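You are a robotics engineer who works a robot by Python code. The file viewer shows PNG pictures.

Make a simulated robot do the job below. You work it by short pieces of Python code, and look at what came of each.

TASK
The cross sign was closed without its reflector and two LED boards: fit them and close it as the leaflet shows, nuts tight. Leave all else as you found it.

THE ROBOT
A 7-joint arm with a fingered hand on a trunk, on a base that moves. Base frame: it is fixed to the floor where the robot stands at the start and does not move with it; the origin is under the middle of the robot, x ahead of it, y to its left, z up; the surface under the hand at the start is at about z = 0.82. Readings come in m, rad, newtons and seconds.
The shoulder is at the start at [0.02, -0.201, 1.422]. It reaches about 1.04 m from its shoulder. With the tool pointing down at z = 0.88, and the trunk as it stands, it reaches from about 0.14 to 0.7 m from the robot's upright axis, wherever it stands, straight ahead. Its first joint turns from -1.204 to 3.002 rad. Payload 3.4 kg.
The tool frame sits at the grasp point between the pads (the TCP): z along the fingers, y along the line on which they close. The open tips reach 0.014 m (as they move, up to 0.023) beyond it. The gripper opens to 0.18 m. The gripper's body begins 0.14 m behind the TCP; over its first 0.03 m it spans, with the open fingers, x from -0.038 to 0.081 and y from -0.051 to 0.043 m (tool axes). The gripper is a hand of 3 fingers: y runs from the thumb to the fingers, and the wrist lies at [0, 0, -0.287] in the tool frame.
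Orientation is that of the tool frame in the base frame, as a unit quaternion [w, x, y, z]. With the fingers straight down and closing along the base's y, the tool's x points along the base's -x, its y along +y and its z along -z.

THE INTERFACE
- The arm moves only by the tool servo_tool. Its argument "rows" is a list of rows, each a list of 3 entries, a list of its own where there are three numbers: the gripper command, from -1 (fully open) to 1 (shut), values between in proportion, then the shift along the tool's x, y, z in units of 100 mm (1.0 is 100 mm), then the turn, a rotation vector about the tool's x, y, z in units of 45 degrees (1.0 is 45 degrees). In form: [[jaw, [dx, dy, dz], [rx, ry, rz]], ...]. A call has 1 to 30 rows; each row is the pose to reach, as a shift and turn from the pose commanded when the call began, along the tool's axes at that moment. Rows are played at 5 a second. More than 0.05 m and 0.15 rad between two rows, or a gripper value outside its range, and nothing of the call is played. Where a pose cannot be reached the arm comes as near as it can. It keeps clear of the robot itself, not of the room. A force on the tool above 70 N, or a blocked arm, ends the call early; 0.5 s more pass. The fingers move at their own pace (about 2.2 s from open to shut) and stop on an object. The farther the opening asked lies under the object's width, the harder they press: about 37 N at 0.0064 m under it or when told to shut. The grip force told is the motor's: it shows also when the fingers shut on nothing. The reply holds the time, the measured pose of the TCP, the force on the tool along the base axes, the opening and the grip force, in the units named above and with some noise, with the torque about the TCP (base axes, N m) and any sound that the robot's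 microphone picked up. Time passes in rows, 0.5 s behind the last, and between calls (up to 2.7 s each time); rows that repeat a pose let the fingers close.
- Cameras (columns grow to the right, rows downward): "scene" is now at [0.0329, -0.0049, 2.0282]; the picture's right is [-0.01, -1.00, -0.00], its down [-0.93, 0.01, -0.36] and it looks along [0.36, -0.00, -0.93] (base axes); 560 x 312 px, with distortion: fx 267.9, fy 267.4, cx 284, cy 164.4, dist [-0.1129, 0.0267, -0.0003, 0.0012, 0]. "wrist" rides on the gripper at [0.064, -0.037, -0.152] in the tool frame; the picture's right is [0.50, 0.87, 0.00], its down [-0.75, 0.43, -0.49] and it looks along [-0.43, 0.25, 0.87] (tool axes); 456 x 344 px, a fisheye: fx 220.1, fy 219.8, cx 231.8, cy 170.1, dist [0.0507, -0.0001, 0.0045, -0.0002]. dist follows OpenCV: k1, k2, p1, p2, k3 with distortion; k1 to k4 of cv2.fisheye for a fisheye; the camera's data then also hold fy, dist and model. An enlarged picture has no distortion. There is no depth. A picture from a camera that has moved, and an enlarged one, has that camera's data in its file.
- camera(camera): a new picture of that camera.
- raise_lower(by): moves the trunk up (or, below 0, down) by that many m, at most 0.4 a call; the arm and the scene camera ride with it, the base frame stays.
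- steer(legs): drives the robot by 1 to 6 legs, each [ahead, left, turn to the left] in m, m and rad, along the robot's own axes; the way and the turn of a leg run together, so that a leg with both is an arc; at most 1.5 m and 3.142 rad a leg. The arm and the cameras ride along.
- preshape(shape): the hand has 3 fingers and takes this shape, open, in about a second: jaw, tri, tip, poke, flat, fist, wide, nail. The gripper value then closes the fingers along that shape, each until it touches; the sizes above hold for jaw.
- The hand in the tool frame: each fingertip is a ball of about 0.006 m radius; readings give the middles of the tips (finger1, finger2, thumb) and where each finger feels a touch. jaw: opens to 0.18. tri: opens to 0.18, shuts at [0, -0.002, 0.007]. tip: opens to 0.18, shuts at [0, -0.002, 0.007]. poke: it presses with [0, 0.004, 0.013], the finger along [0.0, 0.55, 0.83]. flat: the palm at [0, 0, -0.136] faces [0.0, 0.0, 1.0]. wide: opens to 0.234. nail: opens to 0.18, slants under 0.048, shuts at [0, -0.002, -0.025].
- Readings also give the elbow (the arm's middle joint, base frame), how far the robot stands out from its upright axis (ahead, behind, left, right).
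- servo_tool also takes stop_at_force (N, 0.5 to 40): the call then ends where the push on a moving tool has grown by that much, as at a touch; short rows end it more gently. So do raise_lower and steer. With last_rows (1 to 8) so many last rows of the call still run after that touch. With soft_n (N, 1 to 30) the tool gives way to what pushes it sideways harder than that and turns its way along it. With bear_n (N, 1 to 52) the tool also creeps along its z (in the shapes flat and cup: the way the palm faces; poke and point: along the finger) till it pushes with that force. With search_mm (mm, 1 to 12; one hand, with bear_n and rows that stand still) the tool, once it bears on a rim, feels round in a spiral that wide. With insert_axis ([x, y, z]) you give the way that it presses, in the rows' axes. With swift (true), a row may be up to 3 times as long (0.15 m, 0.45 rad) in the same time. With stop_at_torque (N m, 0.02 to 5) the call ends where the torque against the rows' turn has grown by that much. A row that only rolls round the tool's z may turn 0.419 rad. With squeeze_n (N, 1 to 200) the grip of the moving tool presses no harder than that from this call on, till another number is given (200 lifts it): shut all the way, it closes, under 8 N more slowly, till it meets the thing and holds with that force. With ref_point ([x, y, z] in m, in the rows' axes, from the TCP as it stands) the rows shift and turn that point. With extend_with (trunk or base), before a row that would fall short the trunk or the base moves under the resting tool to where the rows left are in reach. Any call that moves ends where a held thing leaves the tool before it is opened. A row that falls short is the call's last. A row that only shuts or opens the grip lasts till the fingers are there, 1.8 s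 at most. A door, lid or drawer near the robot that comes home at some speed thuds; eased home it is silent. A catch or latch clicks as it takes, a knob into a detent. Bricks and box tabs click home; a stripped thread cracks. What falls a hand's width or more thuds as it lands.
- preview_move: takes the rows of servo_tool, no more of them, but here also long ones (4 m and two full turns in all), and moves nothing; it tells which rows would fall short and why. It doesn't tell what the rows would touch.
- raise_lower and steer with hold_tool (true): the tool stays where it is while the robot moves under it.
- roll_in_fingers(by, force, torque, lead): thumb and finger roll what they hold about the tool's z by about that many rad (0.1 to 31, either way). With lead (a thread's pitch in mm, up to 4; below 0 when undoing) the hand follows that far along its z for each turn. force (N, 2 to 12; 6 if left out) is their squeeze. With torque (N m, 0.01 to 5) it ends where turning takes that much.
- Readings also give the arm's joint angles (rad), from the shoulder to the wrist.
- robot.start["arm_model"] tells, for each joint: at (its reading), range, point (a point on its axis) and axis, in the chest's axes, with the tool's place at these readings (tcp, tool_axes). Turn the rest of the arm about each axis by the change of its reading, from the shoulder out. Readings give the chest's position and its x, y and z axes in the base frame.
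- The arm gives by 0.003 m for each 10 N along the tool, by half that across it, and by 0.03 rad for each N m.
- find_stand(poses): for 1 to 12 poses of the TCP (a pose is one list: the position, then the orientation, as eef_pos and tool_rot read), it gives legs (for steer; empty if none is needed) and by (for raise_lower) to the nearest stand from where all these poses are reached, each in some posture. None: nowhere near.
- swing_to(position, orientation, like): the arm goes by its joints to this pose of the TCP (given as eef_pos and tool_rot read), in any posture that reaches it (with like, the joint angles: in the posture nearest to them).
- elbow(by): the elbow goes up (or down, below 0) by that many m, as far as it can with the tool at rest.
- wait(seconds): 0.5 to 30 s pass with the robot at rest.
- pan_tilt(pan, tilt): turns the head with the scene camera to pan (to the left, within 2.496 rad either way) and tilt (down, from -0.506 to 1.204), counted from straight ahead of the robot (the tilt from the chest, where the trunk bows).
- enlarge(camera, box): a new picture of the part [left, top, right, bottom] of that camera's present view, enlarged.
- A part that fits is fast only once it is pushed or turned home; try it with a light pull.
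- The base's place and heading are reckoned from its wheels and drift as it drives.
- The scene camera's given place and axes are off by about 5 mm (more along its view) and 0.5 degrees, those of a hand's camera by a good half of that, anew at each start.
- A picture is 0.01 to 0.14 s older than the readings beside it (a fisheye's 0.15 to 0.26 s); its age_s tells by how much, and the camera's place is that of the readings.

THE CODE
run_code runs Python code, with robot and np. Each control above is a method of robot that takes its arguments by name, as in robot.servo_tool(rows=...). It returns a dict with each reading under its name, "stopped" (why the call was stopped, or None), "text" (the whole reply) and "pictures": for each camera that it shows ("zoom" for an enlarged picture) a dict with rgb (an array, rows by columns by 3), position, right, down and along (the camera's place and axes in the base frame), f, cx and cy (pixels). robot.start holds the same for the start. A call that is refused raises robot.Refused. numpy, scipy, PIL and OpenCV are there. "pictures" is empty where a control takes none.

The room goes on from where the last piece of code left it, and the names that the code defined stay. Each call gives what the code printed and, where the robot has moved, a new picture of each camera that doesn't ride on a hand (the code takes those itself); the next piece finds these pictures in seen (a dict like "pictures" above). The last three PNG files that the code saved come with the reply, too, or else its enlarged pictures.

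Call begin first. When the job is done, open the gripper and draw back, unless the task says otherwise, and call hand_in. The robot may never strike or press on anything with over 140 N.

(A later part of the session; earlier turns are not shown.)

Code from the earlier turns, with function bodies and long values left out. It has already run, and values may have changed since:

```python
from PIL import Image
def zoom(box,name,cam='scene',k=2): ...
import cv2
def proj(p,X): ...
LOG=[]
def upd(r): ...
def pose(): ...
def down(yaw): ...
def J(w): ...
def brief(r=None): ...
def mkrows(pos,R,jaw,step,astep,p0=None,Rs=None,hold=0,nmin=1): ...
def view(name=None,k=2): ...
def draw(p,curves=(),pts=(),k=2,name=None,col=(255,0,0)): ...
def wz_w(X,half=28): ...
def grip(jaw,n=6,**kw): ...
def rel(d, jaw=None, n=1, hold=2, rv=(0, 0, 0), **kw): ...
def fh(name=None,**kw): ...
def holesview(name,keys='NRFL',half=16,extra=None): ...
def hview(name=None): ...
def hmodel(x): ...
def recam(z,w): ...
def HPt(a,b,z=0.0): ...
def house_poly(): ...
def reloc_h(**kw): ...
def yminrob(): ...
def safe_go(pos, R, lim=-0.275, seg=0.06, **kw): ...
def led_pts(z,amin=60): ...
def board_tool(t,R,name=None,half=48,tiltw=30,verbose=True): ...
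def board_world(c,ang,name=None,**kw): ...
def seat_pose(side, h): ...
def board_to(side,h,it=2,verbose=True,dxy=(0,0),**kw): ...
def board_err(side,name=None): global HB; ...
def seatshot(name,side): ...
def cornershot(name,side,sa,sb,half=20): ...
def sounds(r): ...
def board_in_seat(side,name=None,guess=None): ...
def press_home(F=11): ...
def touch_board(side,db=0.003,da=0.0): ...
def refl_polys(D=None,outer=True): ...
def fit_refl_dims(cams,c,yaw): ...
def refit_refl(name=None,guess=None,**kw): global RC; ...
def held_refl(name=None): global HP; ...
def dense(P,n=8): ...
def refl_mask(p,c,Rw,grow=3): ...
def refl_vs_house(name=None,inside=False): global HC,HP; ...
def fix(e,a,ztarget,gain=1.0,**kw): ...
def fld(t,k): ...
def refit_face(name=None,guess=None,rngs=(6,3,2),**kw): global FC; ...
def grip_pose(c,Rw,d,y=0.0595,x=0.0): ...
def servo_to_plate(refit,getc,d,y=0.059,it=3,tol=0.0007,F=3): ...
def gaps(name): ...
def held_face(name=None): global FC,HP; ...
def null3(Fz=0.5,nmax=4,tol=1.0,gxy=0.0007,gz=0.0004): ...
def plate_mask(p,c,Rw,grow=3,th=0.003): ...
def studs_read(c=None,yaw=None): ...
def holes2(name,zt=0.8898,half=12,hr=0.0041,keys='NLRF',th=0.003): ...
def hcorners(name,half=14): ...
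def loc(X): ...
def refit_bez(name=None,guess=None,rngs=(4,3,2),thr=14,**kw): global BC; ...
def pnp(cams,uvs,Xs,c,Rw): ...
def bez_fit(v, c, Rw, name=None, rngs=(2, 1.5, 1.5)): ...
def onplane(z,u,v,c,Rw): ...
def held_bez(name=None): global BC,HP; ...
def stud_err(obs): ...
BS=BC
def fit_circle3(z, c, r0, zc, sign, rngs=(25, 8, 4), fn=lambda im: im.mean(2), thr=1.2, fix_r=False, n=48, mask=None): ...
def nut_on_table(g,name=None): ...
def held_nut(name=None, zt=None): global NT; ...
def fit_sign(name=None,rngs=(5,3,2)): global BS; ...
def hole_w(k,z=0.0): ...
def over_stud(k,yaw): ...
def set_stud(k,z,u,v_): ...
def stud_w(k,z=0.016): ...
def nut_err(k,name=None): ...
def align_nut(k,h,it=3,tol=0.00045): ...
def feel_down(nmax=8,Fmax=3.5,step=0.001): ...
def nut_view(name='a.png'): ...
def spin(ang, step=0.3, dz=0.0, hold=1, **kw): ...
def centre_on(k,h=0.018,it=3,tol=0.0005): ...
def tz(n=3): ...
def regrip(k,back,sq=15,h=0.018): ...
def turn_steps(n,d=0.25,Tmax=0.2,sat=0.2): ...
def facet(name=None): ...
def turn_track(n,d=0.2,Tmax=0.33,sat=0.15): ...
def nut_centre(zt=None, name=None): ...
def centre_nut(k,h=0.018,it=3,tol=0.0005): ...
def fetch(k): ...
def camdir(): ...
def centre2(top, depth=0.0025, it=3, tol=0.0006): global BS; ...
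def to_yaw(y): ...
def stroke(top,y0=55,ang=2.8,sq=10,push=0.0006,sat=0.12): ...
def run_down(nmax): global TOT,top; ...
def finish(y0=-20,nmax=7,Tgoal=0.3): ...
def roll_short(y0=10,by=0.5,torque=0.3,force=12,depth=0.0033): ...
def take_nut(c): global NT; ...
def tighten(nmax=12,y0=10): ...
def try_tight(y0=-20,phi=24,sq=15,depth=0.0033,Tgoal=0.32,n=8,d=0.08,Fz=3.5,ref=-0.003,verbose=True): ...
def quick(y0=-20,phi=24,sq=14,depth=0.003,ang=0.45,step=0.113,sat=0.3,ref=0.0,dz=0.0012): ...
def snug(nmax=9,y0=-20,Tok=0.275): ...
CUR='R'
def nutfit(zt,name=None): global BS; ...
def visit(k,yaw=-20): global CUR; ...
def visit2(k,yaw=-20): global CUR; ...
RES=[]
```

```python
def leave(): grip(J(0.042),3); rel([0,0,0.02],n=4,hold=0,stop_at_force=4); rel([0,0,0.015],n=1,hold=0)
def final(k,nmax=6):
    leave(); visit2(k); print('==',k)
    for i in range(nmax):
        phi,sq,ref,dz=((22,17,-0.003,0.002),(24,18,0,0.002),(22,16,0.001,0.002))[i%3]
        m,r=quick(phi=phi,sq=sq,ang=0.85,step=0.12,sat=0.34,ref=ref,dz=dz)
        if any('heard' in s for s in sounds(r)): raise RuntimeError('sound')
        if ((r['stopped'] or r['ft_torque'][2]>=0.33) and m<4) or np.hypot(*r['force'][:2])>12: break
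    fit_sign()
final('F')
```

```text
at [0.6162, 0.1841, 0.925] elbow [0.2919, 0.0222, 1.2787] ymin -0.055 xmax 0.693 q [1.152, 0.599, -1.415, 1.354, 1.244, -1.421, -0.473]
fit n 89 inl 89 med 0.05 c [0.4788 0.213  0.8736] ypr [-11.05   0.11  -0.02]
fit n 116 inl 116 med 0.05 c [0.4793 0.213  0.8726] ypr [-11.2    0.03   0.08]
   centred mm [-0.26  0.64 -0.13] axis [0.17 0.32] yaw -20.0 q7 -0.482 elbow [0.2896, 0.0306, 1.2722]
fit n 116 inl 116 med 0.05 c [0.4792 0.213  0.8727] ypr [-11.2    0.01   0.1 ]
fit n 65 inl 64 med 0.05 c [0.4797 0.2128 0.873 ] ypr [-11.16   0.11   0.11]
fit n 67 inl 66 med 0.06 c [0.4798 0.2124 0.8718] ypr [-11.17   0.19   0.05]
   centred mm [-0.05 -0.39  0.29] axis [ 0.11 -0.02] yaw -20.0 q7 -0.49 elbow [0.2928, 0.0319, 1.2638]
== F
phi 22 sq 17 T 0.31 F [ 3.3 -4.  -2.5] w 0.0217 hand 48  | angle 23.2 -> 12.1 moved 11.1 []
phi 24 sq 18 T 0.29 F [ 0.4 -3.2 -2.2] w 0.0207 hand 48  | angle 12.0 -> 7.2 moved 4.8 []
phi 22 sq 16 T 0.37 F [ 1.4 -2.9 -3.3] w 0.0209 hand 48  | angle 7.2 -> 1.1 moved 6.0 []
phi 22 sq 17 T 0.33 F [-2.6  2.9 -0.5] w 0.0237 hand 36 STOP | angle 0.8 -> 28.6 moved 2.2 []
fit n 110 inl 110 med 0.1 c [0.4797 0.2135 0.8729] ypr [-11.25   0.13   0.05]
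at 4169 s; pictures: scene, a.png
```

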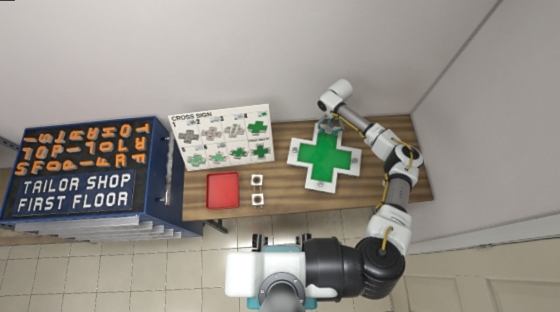

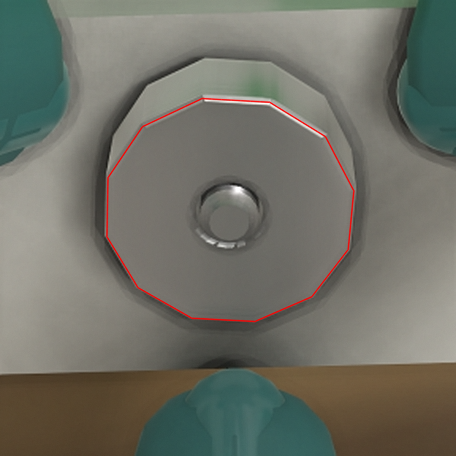

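```python
final('L'); final('N')
```

```text
at [0.5083, 0.3503, 0.9246] elbow [0.2918, 0.0529, 1.2451] ymin -0.015 xmax 0.582 q [1.061, 0.51, -1.442, 1.751, 1.11, -1.525, -0.005]
fit n 97 inl 97 med 0.05 c [0.479  0.2139 0.8719] ypr [-11.07  -0.21  -0.1 ]
fit n 92 inl 92 med 0.05 c [0.4794 0.2133 0.8717] ypr [-11.08  -0.17  -0.08]
   centred mm [ 0.94 -0.16 -0.01] axis [0.02 0.11] yaw -19.9 q7 -0.016 elbow [0.29, 0.0583, 1.2373]
fit n 92 inl 92 med 0.06 c [0.4794 0.2135 0.8716] ypr [-11.07  -0.16  -0.08]
fit n 84 inl 84 med 0.06 c [0.4787 0.214  0.8727] ypr [-11.07  -0.19  -0.13]
fit n 84 inl 84 med 0.05 c [0.4787 0.214  0.8727] ypr [-11.06  -0.22  -0.12]
   centred mm [0.26 0.54 0.2 ] axis [0. 0.] yaw -19.9 q7 -0.016 elbow [0.2895, 0.0618, 1.2336]
== L
phi 22 sq 17 T 0.31 F [-2.5 -2.  -1.4] w 0.0222 hand 32 STOP | angle 18.7 -> 18.7 moved -0.1 []
fit n 139 inl 135 med 0.06 c [0.478  0.214  0.8718] ypr [-11.25  -0.03  -0.05]
at [0.3414, 0.2434, 0.9237] elbow [0.1765, -0.0759, 1.2544] ymin -0.151 xmax 0.417 q [0.881, 0.948, -1.47, 2.327, 0.958, -1.515, 0.154]
fit n 90 inl 88 med 0.06 c [0.4767 0.2123 0.872 ] ypr [-11.29   0.06  -0.07]
fit n 89 inl 88 med 0.05 c [0.4769 0.2118 0.8728] ypr [-11.18   0.    -0.03]
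   centred mm [-0.14  0.55  0.77] axis [0.17 0.32] yaw -20.0 q7 0.134 elbow [0.1731, -0.0785, 1.2473]
fit n 89 inl 88 med 0.06 c [0.4769 0.2119 0.8728] ypr [-11.18   0.    -0.03]
fit n 86 inl 83 med 0.07 c [0.4775 0.2139 0.8734] ypr [-11.31   0.1    0.13]
   centred mm [-0.33  0.09 -0.67] axis [0. 0.] yaw -20.1 q7 0.129 elbow [0.1728, -0.0756, 1.2383]
== N
phi 22 sq 17 T 0.35 F [-3.1 -4.8 -1.5] w 0.0199 hand 38 STOP | angle 19.3 -> 17.9 moved 1.4 []
fit n 84 inl 81 med 0.05 c [0.4772 0.2136 0.8719] ypr [-11.25  -0.03  -0.11]
at 4231 s; pictures: scene, a.png
```

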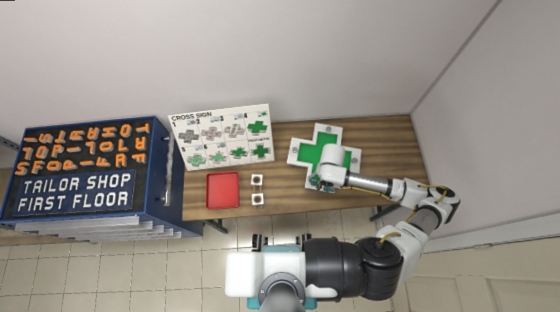

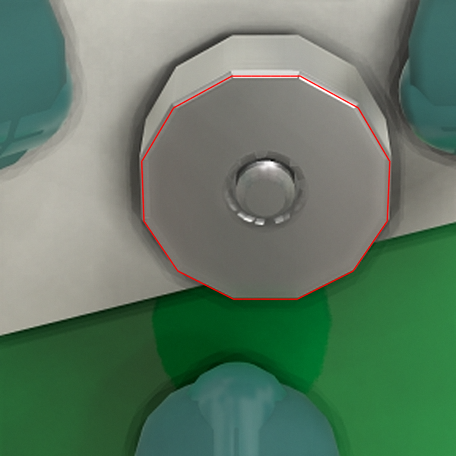

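```python
grip(J(0.055),3); rel([0,0,0.02],n=4,hold=0,stop_at_force=4); rel([0,0,0.04],n=2,hold=0)
safe_go([0.27,0.34,0.95],down(-70)); grip(-1.0,10)
fit_sign(); z=wz_w(BS[0]+[-0.05,0.05,-0.01],70); draw(z,name='a.png')
safe_go([0.30,0.25,1.08],down(-70)); upd(robot.wait(seconds=1)); brief()
now=robot.camera(camera='scene')['pictures']['scene']; st=robot.start['pictures']['scene']
def topdown(p,z=0.835,s=0.002):
    ys=np.arange(1.25,-0.32,-s); xs=np.arange(0.76,0.15,-s); Y,X=np.meshgrid(ys,xs); uv=proj(p,np.c_[X.ravel(),Y.ravel(),np.full(X.size,z)]).astype(np.float32)
    im=cv2.remap(p['rgb'],uv[:,0].reshape(X.shape),uv[:,1].reshape(X.shape),cv2.INTER_CUBIC)
    for y in np.arange(-0.2,1.21,0.1): cv2.line(im,(int((1.25-y)/s),0),(int((1.25-y)/s),8),(255,255,0),1)
    return im
A,B=topdown(st),topdown(now); im=np.vstack([A,B,(A//2+B//2)]); Image.fromarray(cv2.resize(im,None,fx=1.3,fy=1.3)).save('b.png')
u,v_=proj(now,BS[0])[0]; zoom([u-60,v_-48,u+60,v_+48],'c.png');
```

```text
at [0.2697, 0.3406, 0.9499] elbow [0.1954, -0.0115, 1.1834] ymin -0.083 xmax 0.334 q [0.74, 0.707, -1.417, 2.473, 0.853, -1.785, 1.281]
fit n 165 inl 161 med 0.05 c [0.4761 0.2131 0.8727] ypr [-11.17   0.12  -0.16]
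far off
at [0.2832, 0.3163, 0.9851] elbow [0.153, 0.0045, 1.1368] ymin -0.078 xmax 0.366 q [0.508, 0.653, -1.04, 2.51, 0.876, -2.023, 1.108]
t 4246.6 pos [0.2832 0.3164 0.9852] ypr [-70.    0.4   0.2] F [-0.1, 0.1, 0.6] T [0.02, -0.01, -0.03] w 0.1801 gf 0.0 stop None
   q [0.508, 0.653, -1.04, 2.51, 0.878, -2.023, 1.108] elbow [0.153, 0.0045, 1.1368] out [0.401, 0.277, 0.269, 0.498]
   > mean force: [-0.26, 0.12, -0.03]
at 4247 s; pictures: scene, a.png, b.png, c.png
```

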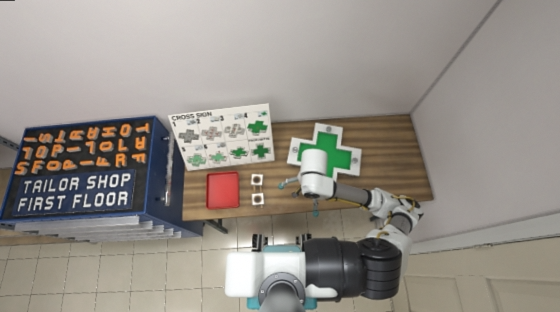

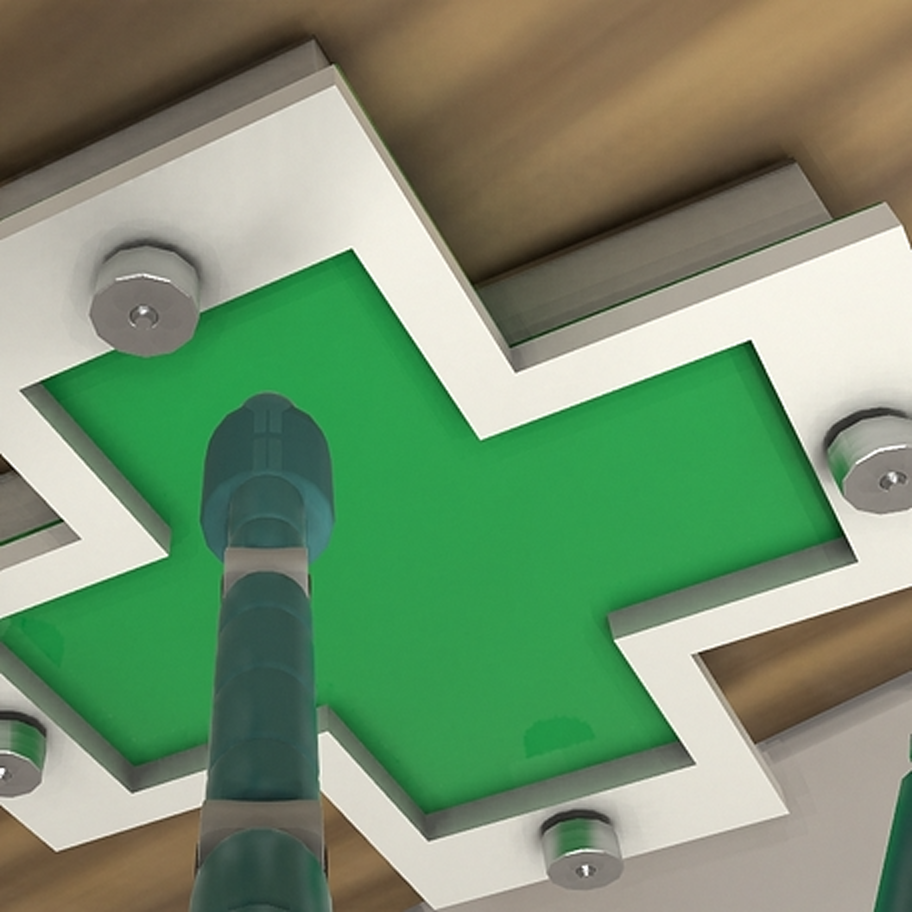

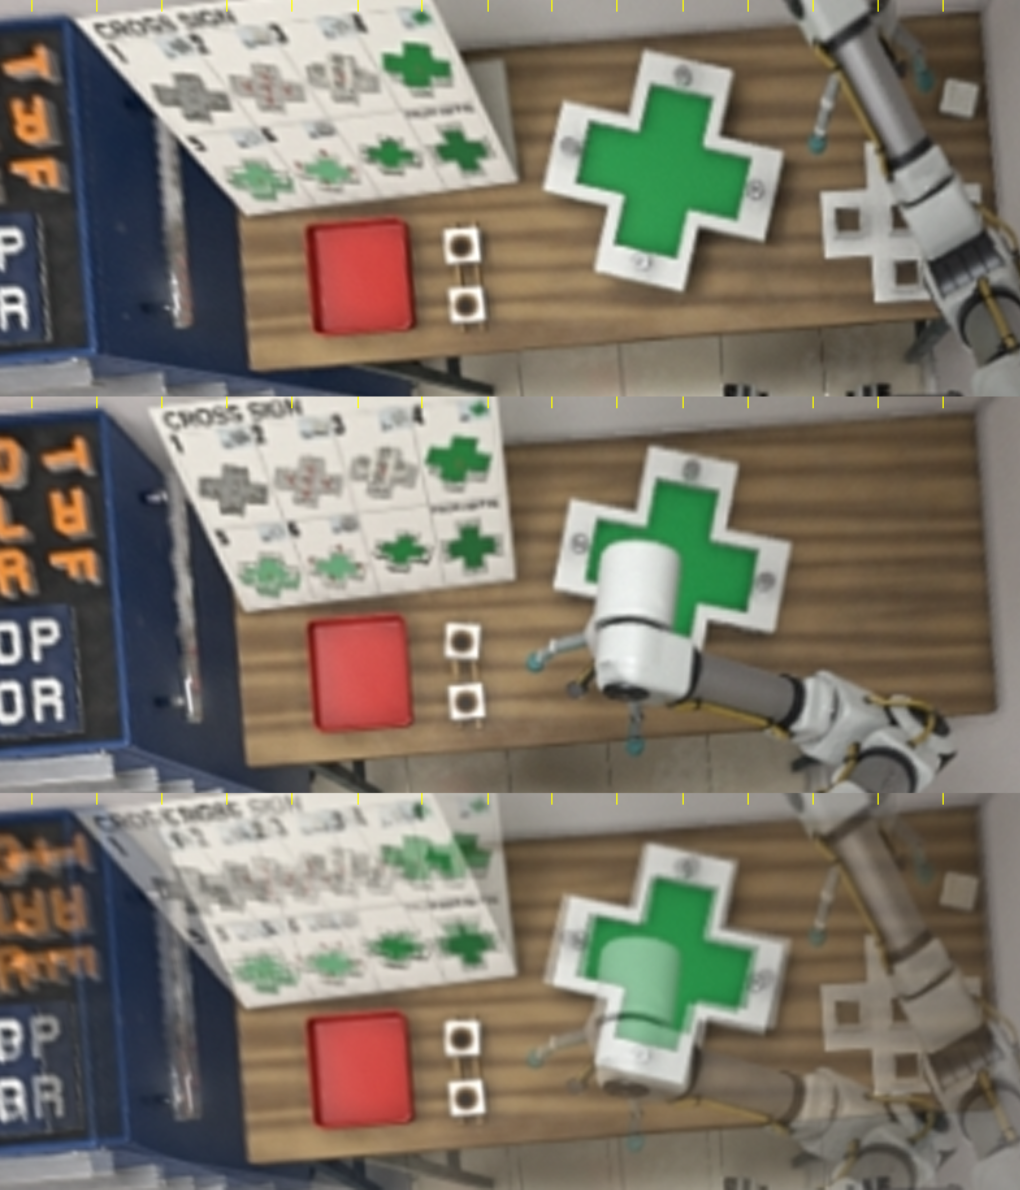

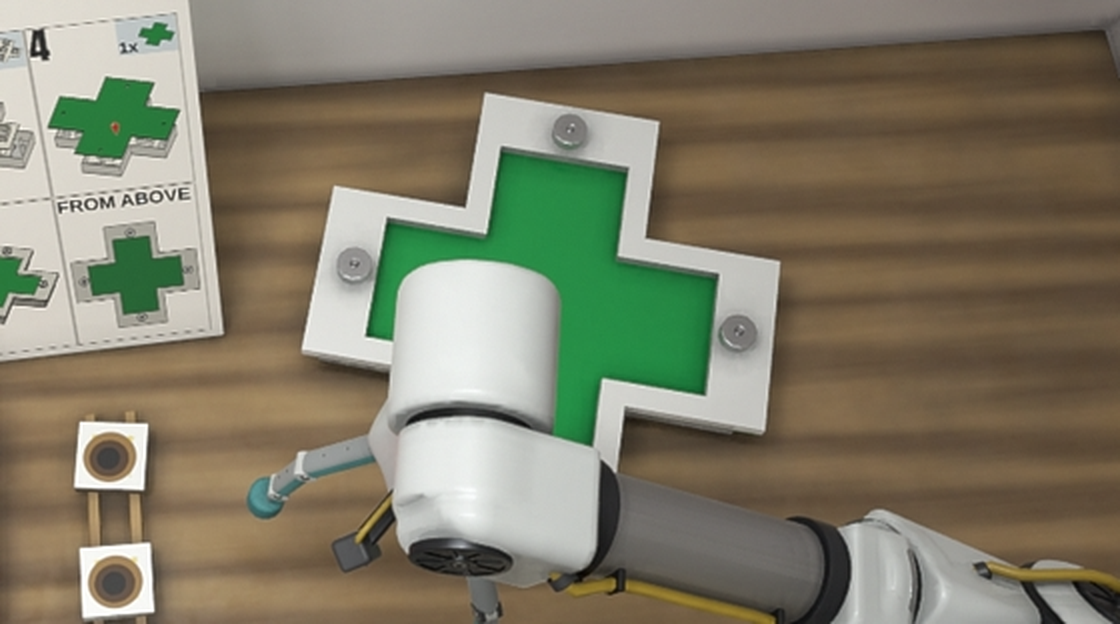

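```python
for t in LOG[-6:]:
    if t: print(fld(t,'eef_pos'),fld(t,'force'),[s[:200] for s in sounds({'text':t})])
tgt=np.array([0.38,0.27,1.08]); print(robot.preview_move(rows=mkrows(tgt,down(-70),-1.0,0.03,0.1))['text'][:300])
r=safe_go(tgt,down(-70)); upd(robot.wait(seconds=2)); brief(); fit_sign(); view('a.png');
```

```text
[0.2696, 0.3407, 0.9498] [-0.4, -0.1, 0.2] []
[0.2781, 0.3209, 0.9783] [0.2, 0.1, 0.4] ['out of reach, approached as far as the arm can: row 3 (row 3: joint 4, 6 at its end (1 is at the shoulder); short by 0.019 m and 0.0 rad)']
[0.2798, 0.3199, 0.9805] [0.2, -0.9, -0.3] ['out of reach, approached as far as the arm can: row 1 (row 1: joint 4, 6 at its end (1 is at the shoulder); short by 0.015 m and 0.0 rad)']
[0.2823, 0.3176, 0.9844] [-0.7, 0.2, -0.1] ['out of reach, approached as far as the arm can: row 1 (row 1: joint 4, 6 at its end (1 is at the shoulder); short by 0.014 m and 0.0 rad)']
[0.2832, 0.3163, 0.9851] [0.7, -0.4, 0.3] ['out of reach, approached as far as the arm can: row 1 (row 1: joint 4, 6 at its end (1 is at the shoulder); short by 0.022 m and 0.0 rad)']
[0.2832, 0.3164, 0.9852] [-0.1, 0.1, 0.6] []
every row is in reach
fingertips at the last pose, as now bent (base frame): [[0.395, 0.365, 1.071], [0.453, 0.208, 1.072], [0.289, 0.237, 1.073]]
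at [0.379, 0.2698, 1.0789] elbow [0.2348, -0.0563, 1.3046] ymin -0.135 xmax 0.464 q [1.117, 0.855, -1.218, 2.374, 1.367, -1.785, 1.087]
t 4253.7 pos [0.3791 0.2701 1.0789] ypr [-69.9   0.2  -0. ] F [0.3, -0.2, -0.3] T [-0.03, 0.0, 0.01] w 0.1801 gf 0.0 stop None
   q [1.117, 0.855, -1.218, 2.374, 1.367, -1.785, 1.086] elbow [0.2348, -0.0563, 1.3046] out [0.499, 0.277, 0.269, 0.554]
   > mean force: [-0.13, 0.05, -0.12]
fit n 192 inl 192 med 0.04 c [0.4768 0.2125 0.8727] ypr [-11.21  -0.02   0.08]
at 4254 s; pictures: scene, a.png
```

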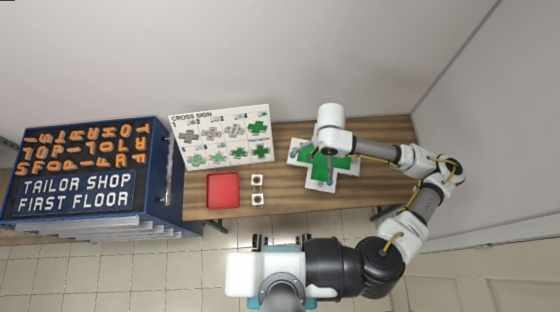

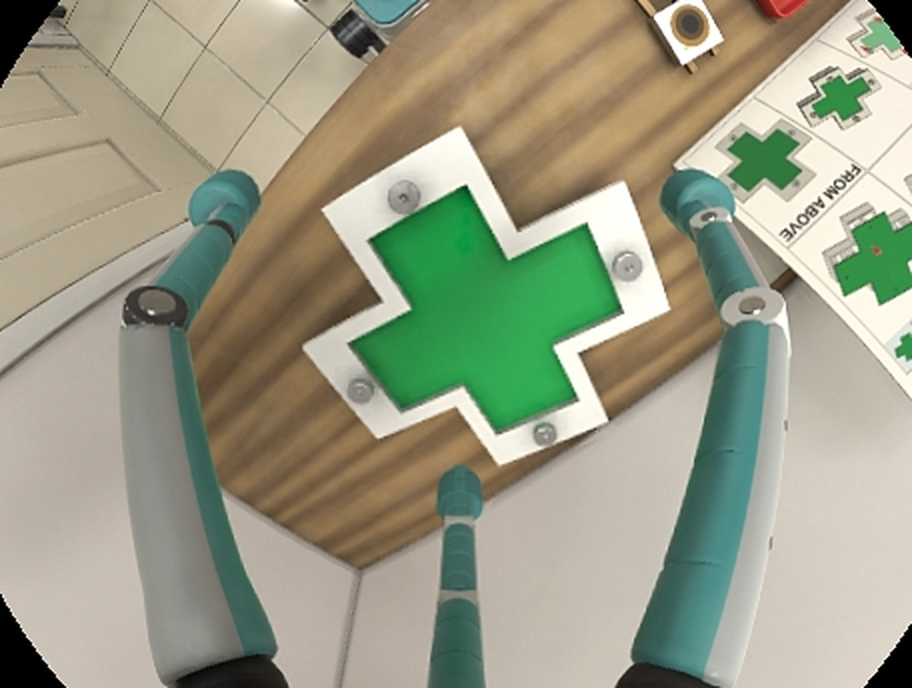

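Request:
hand_in()

```text
Handed in.
```

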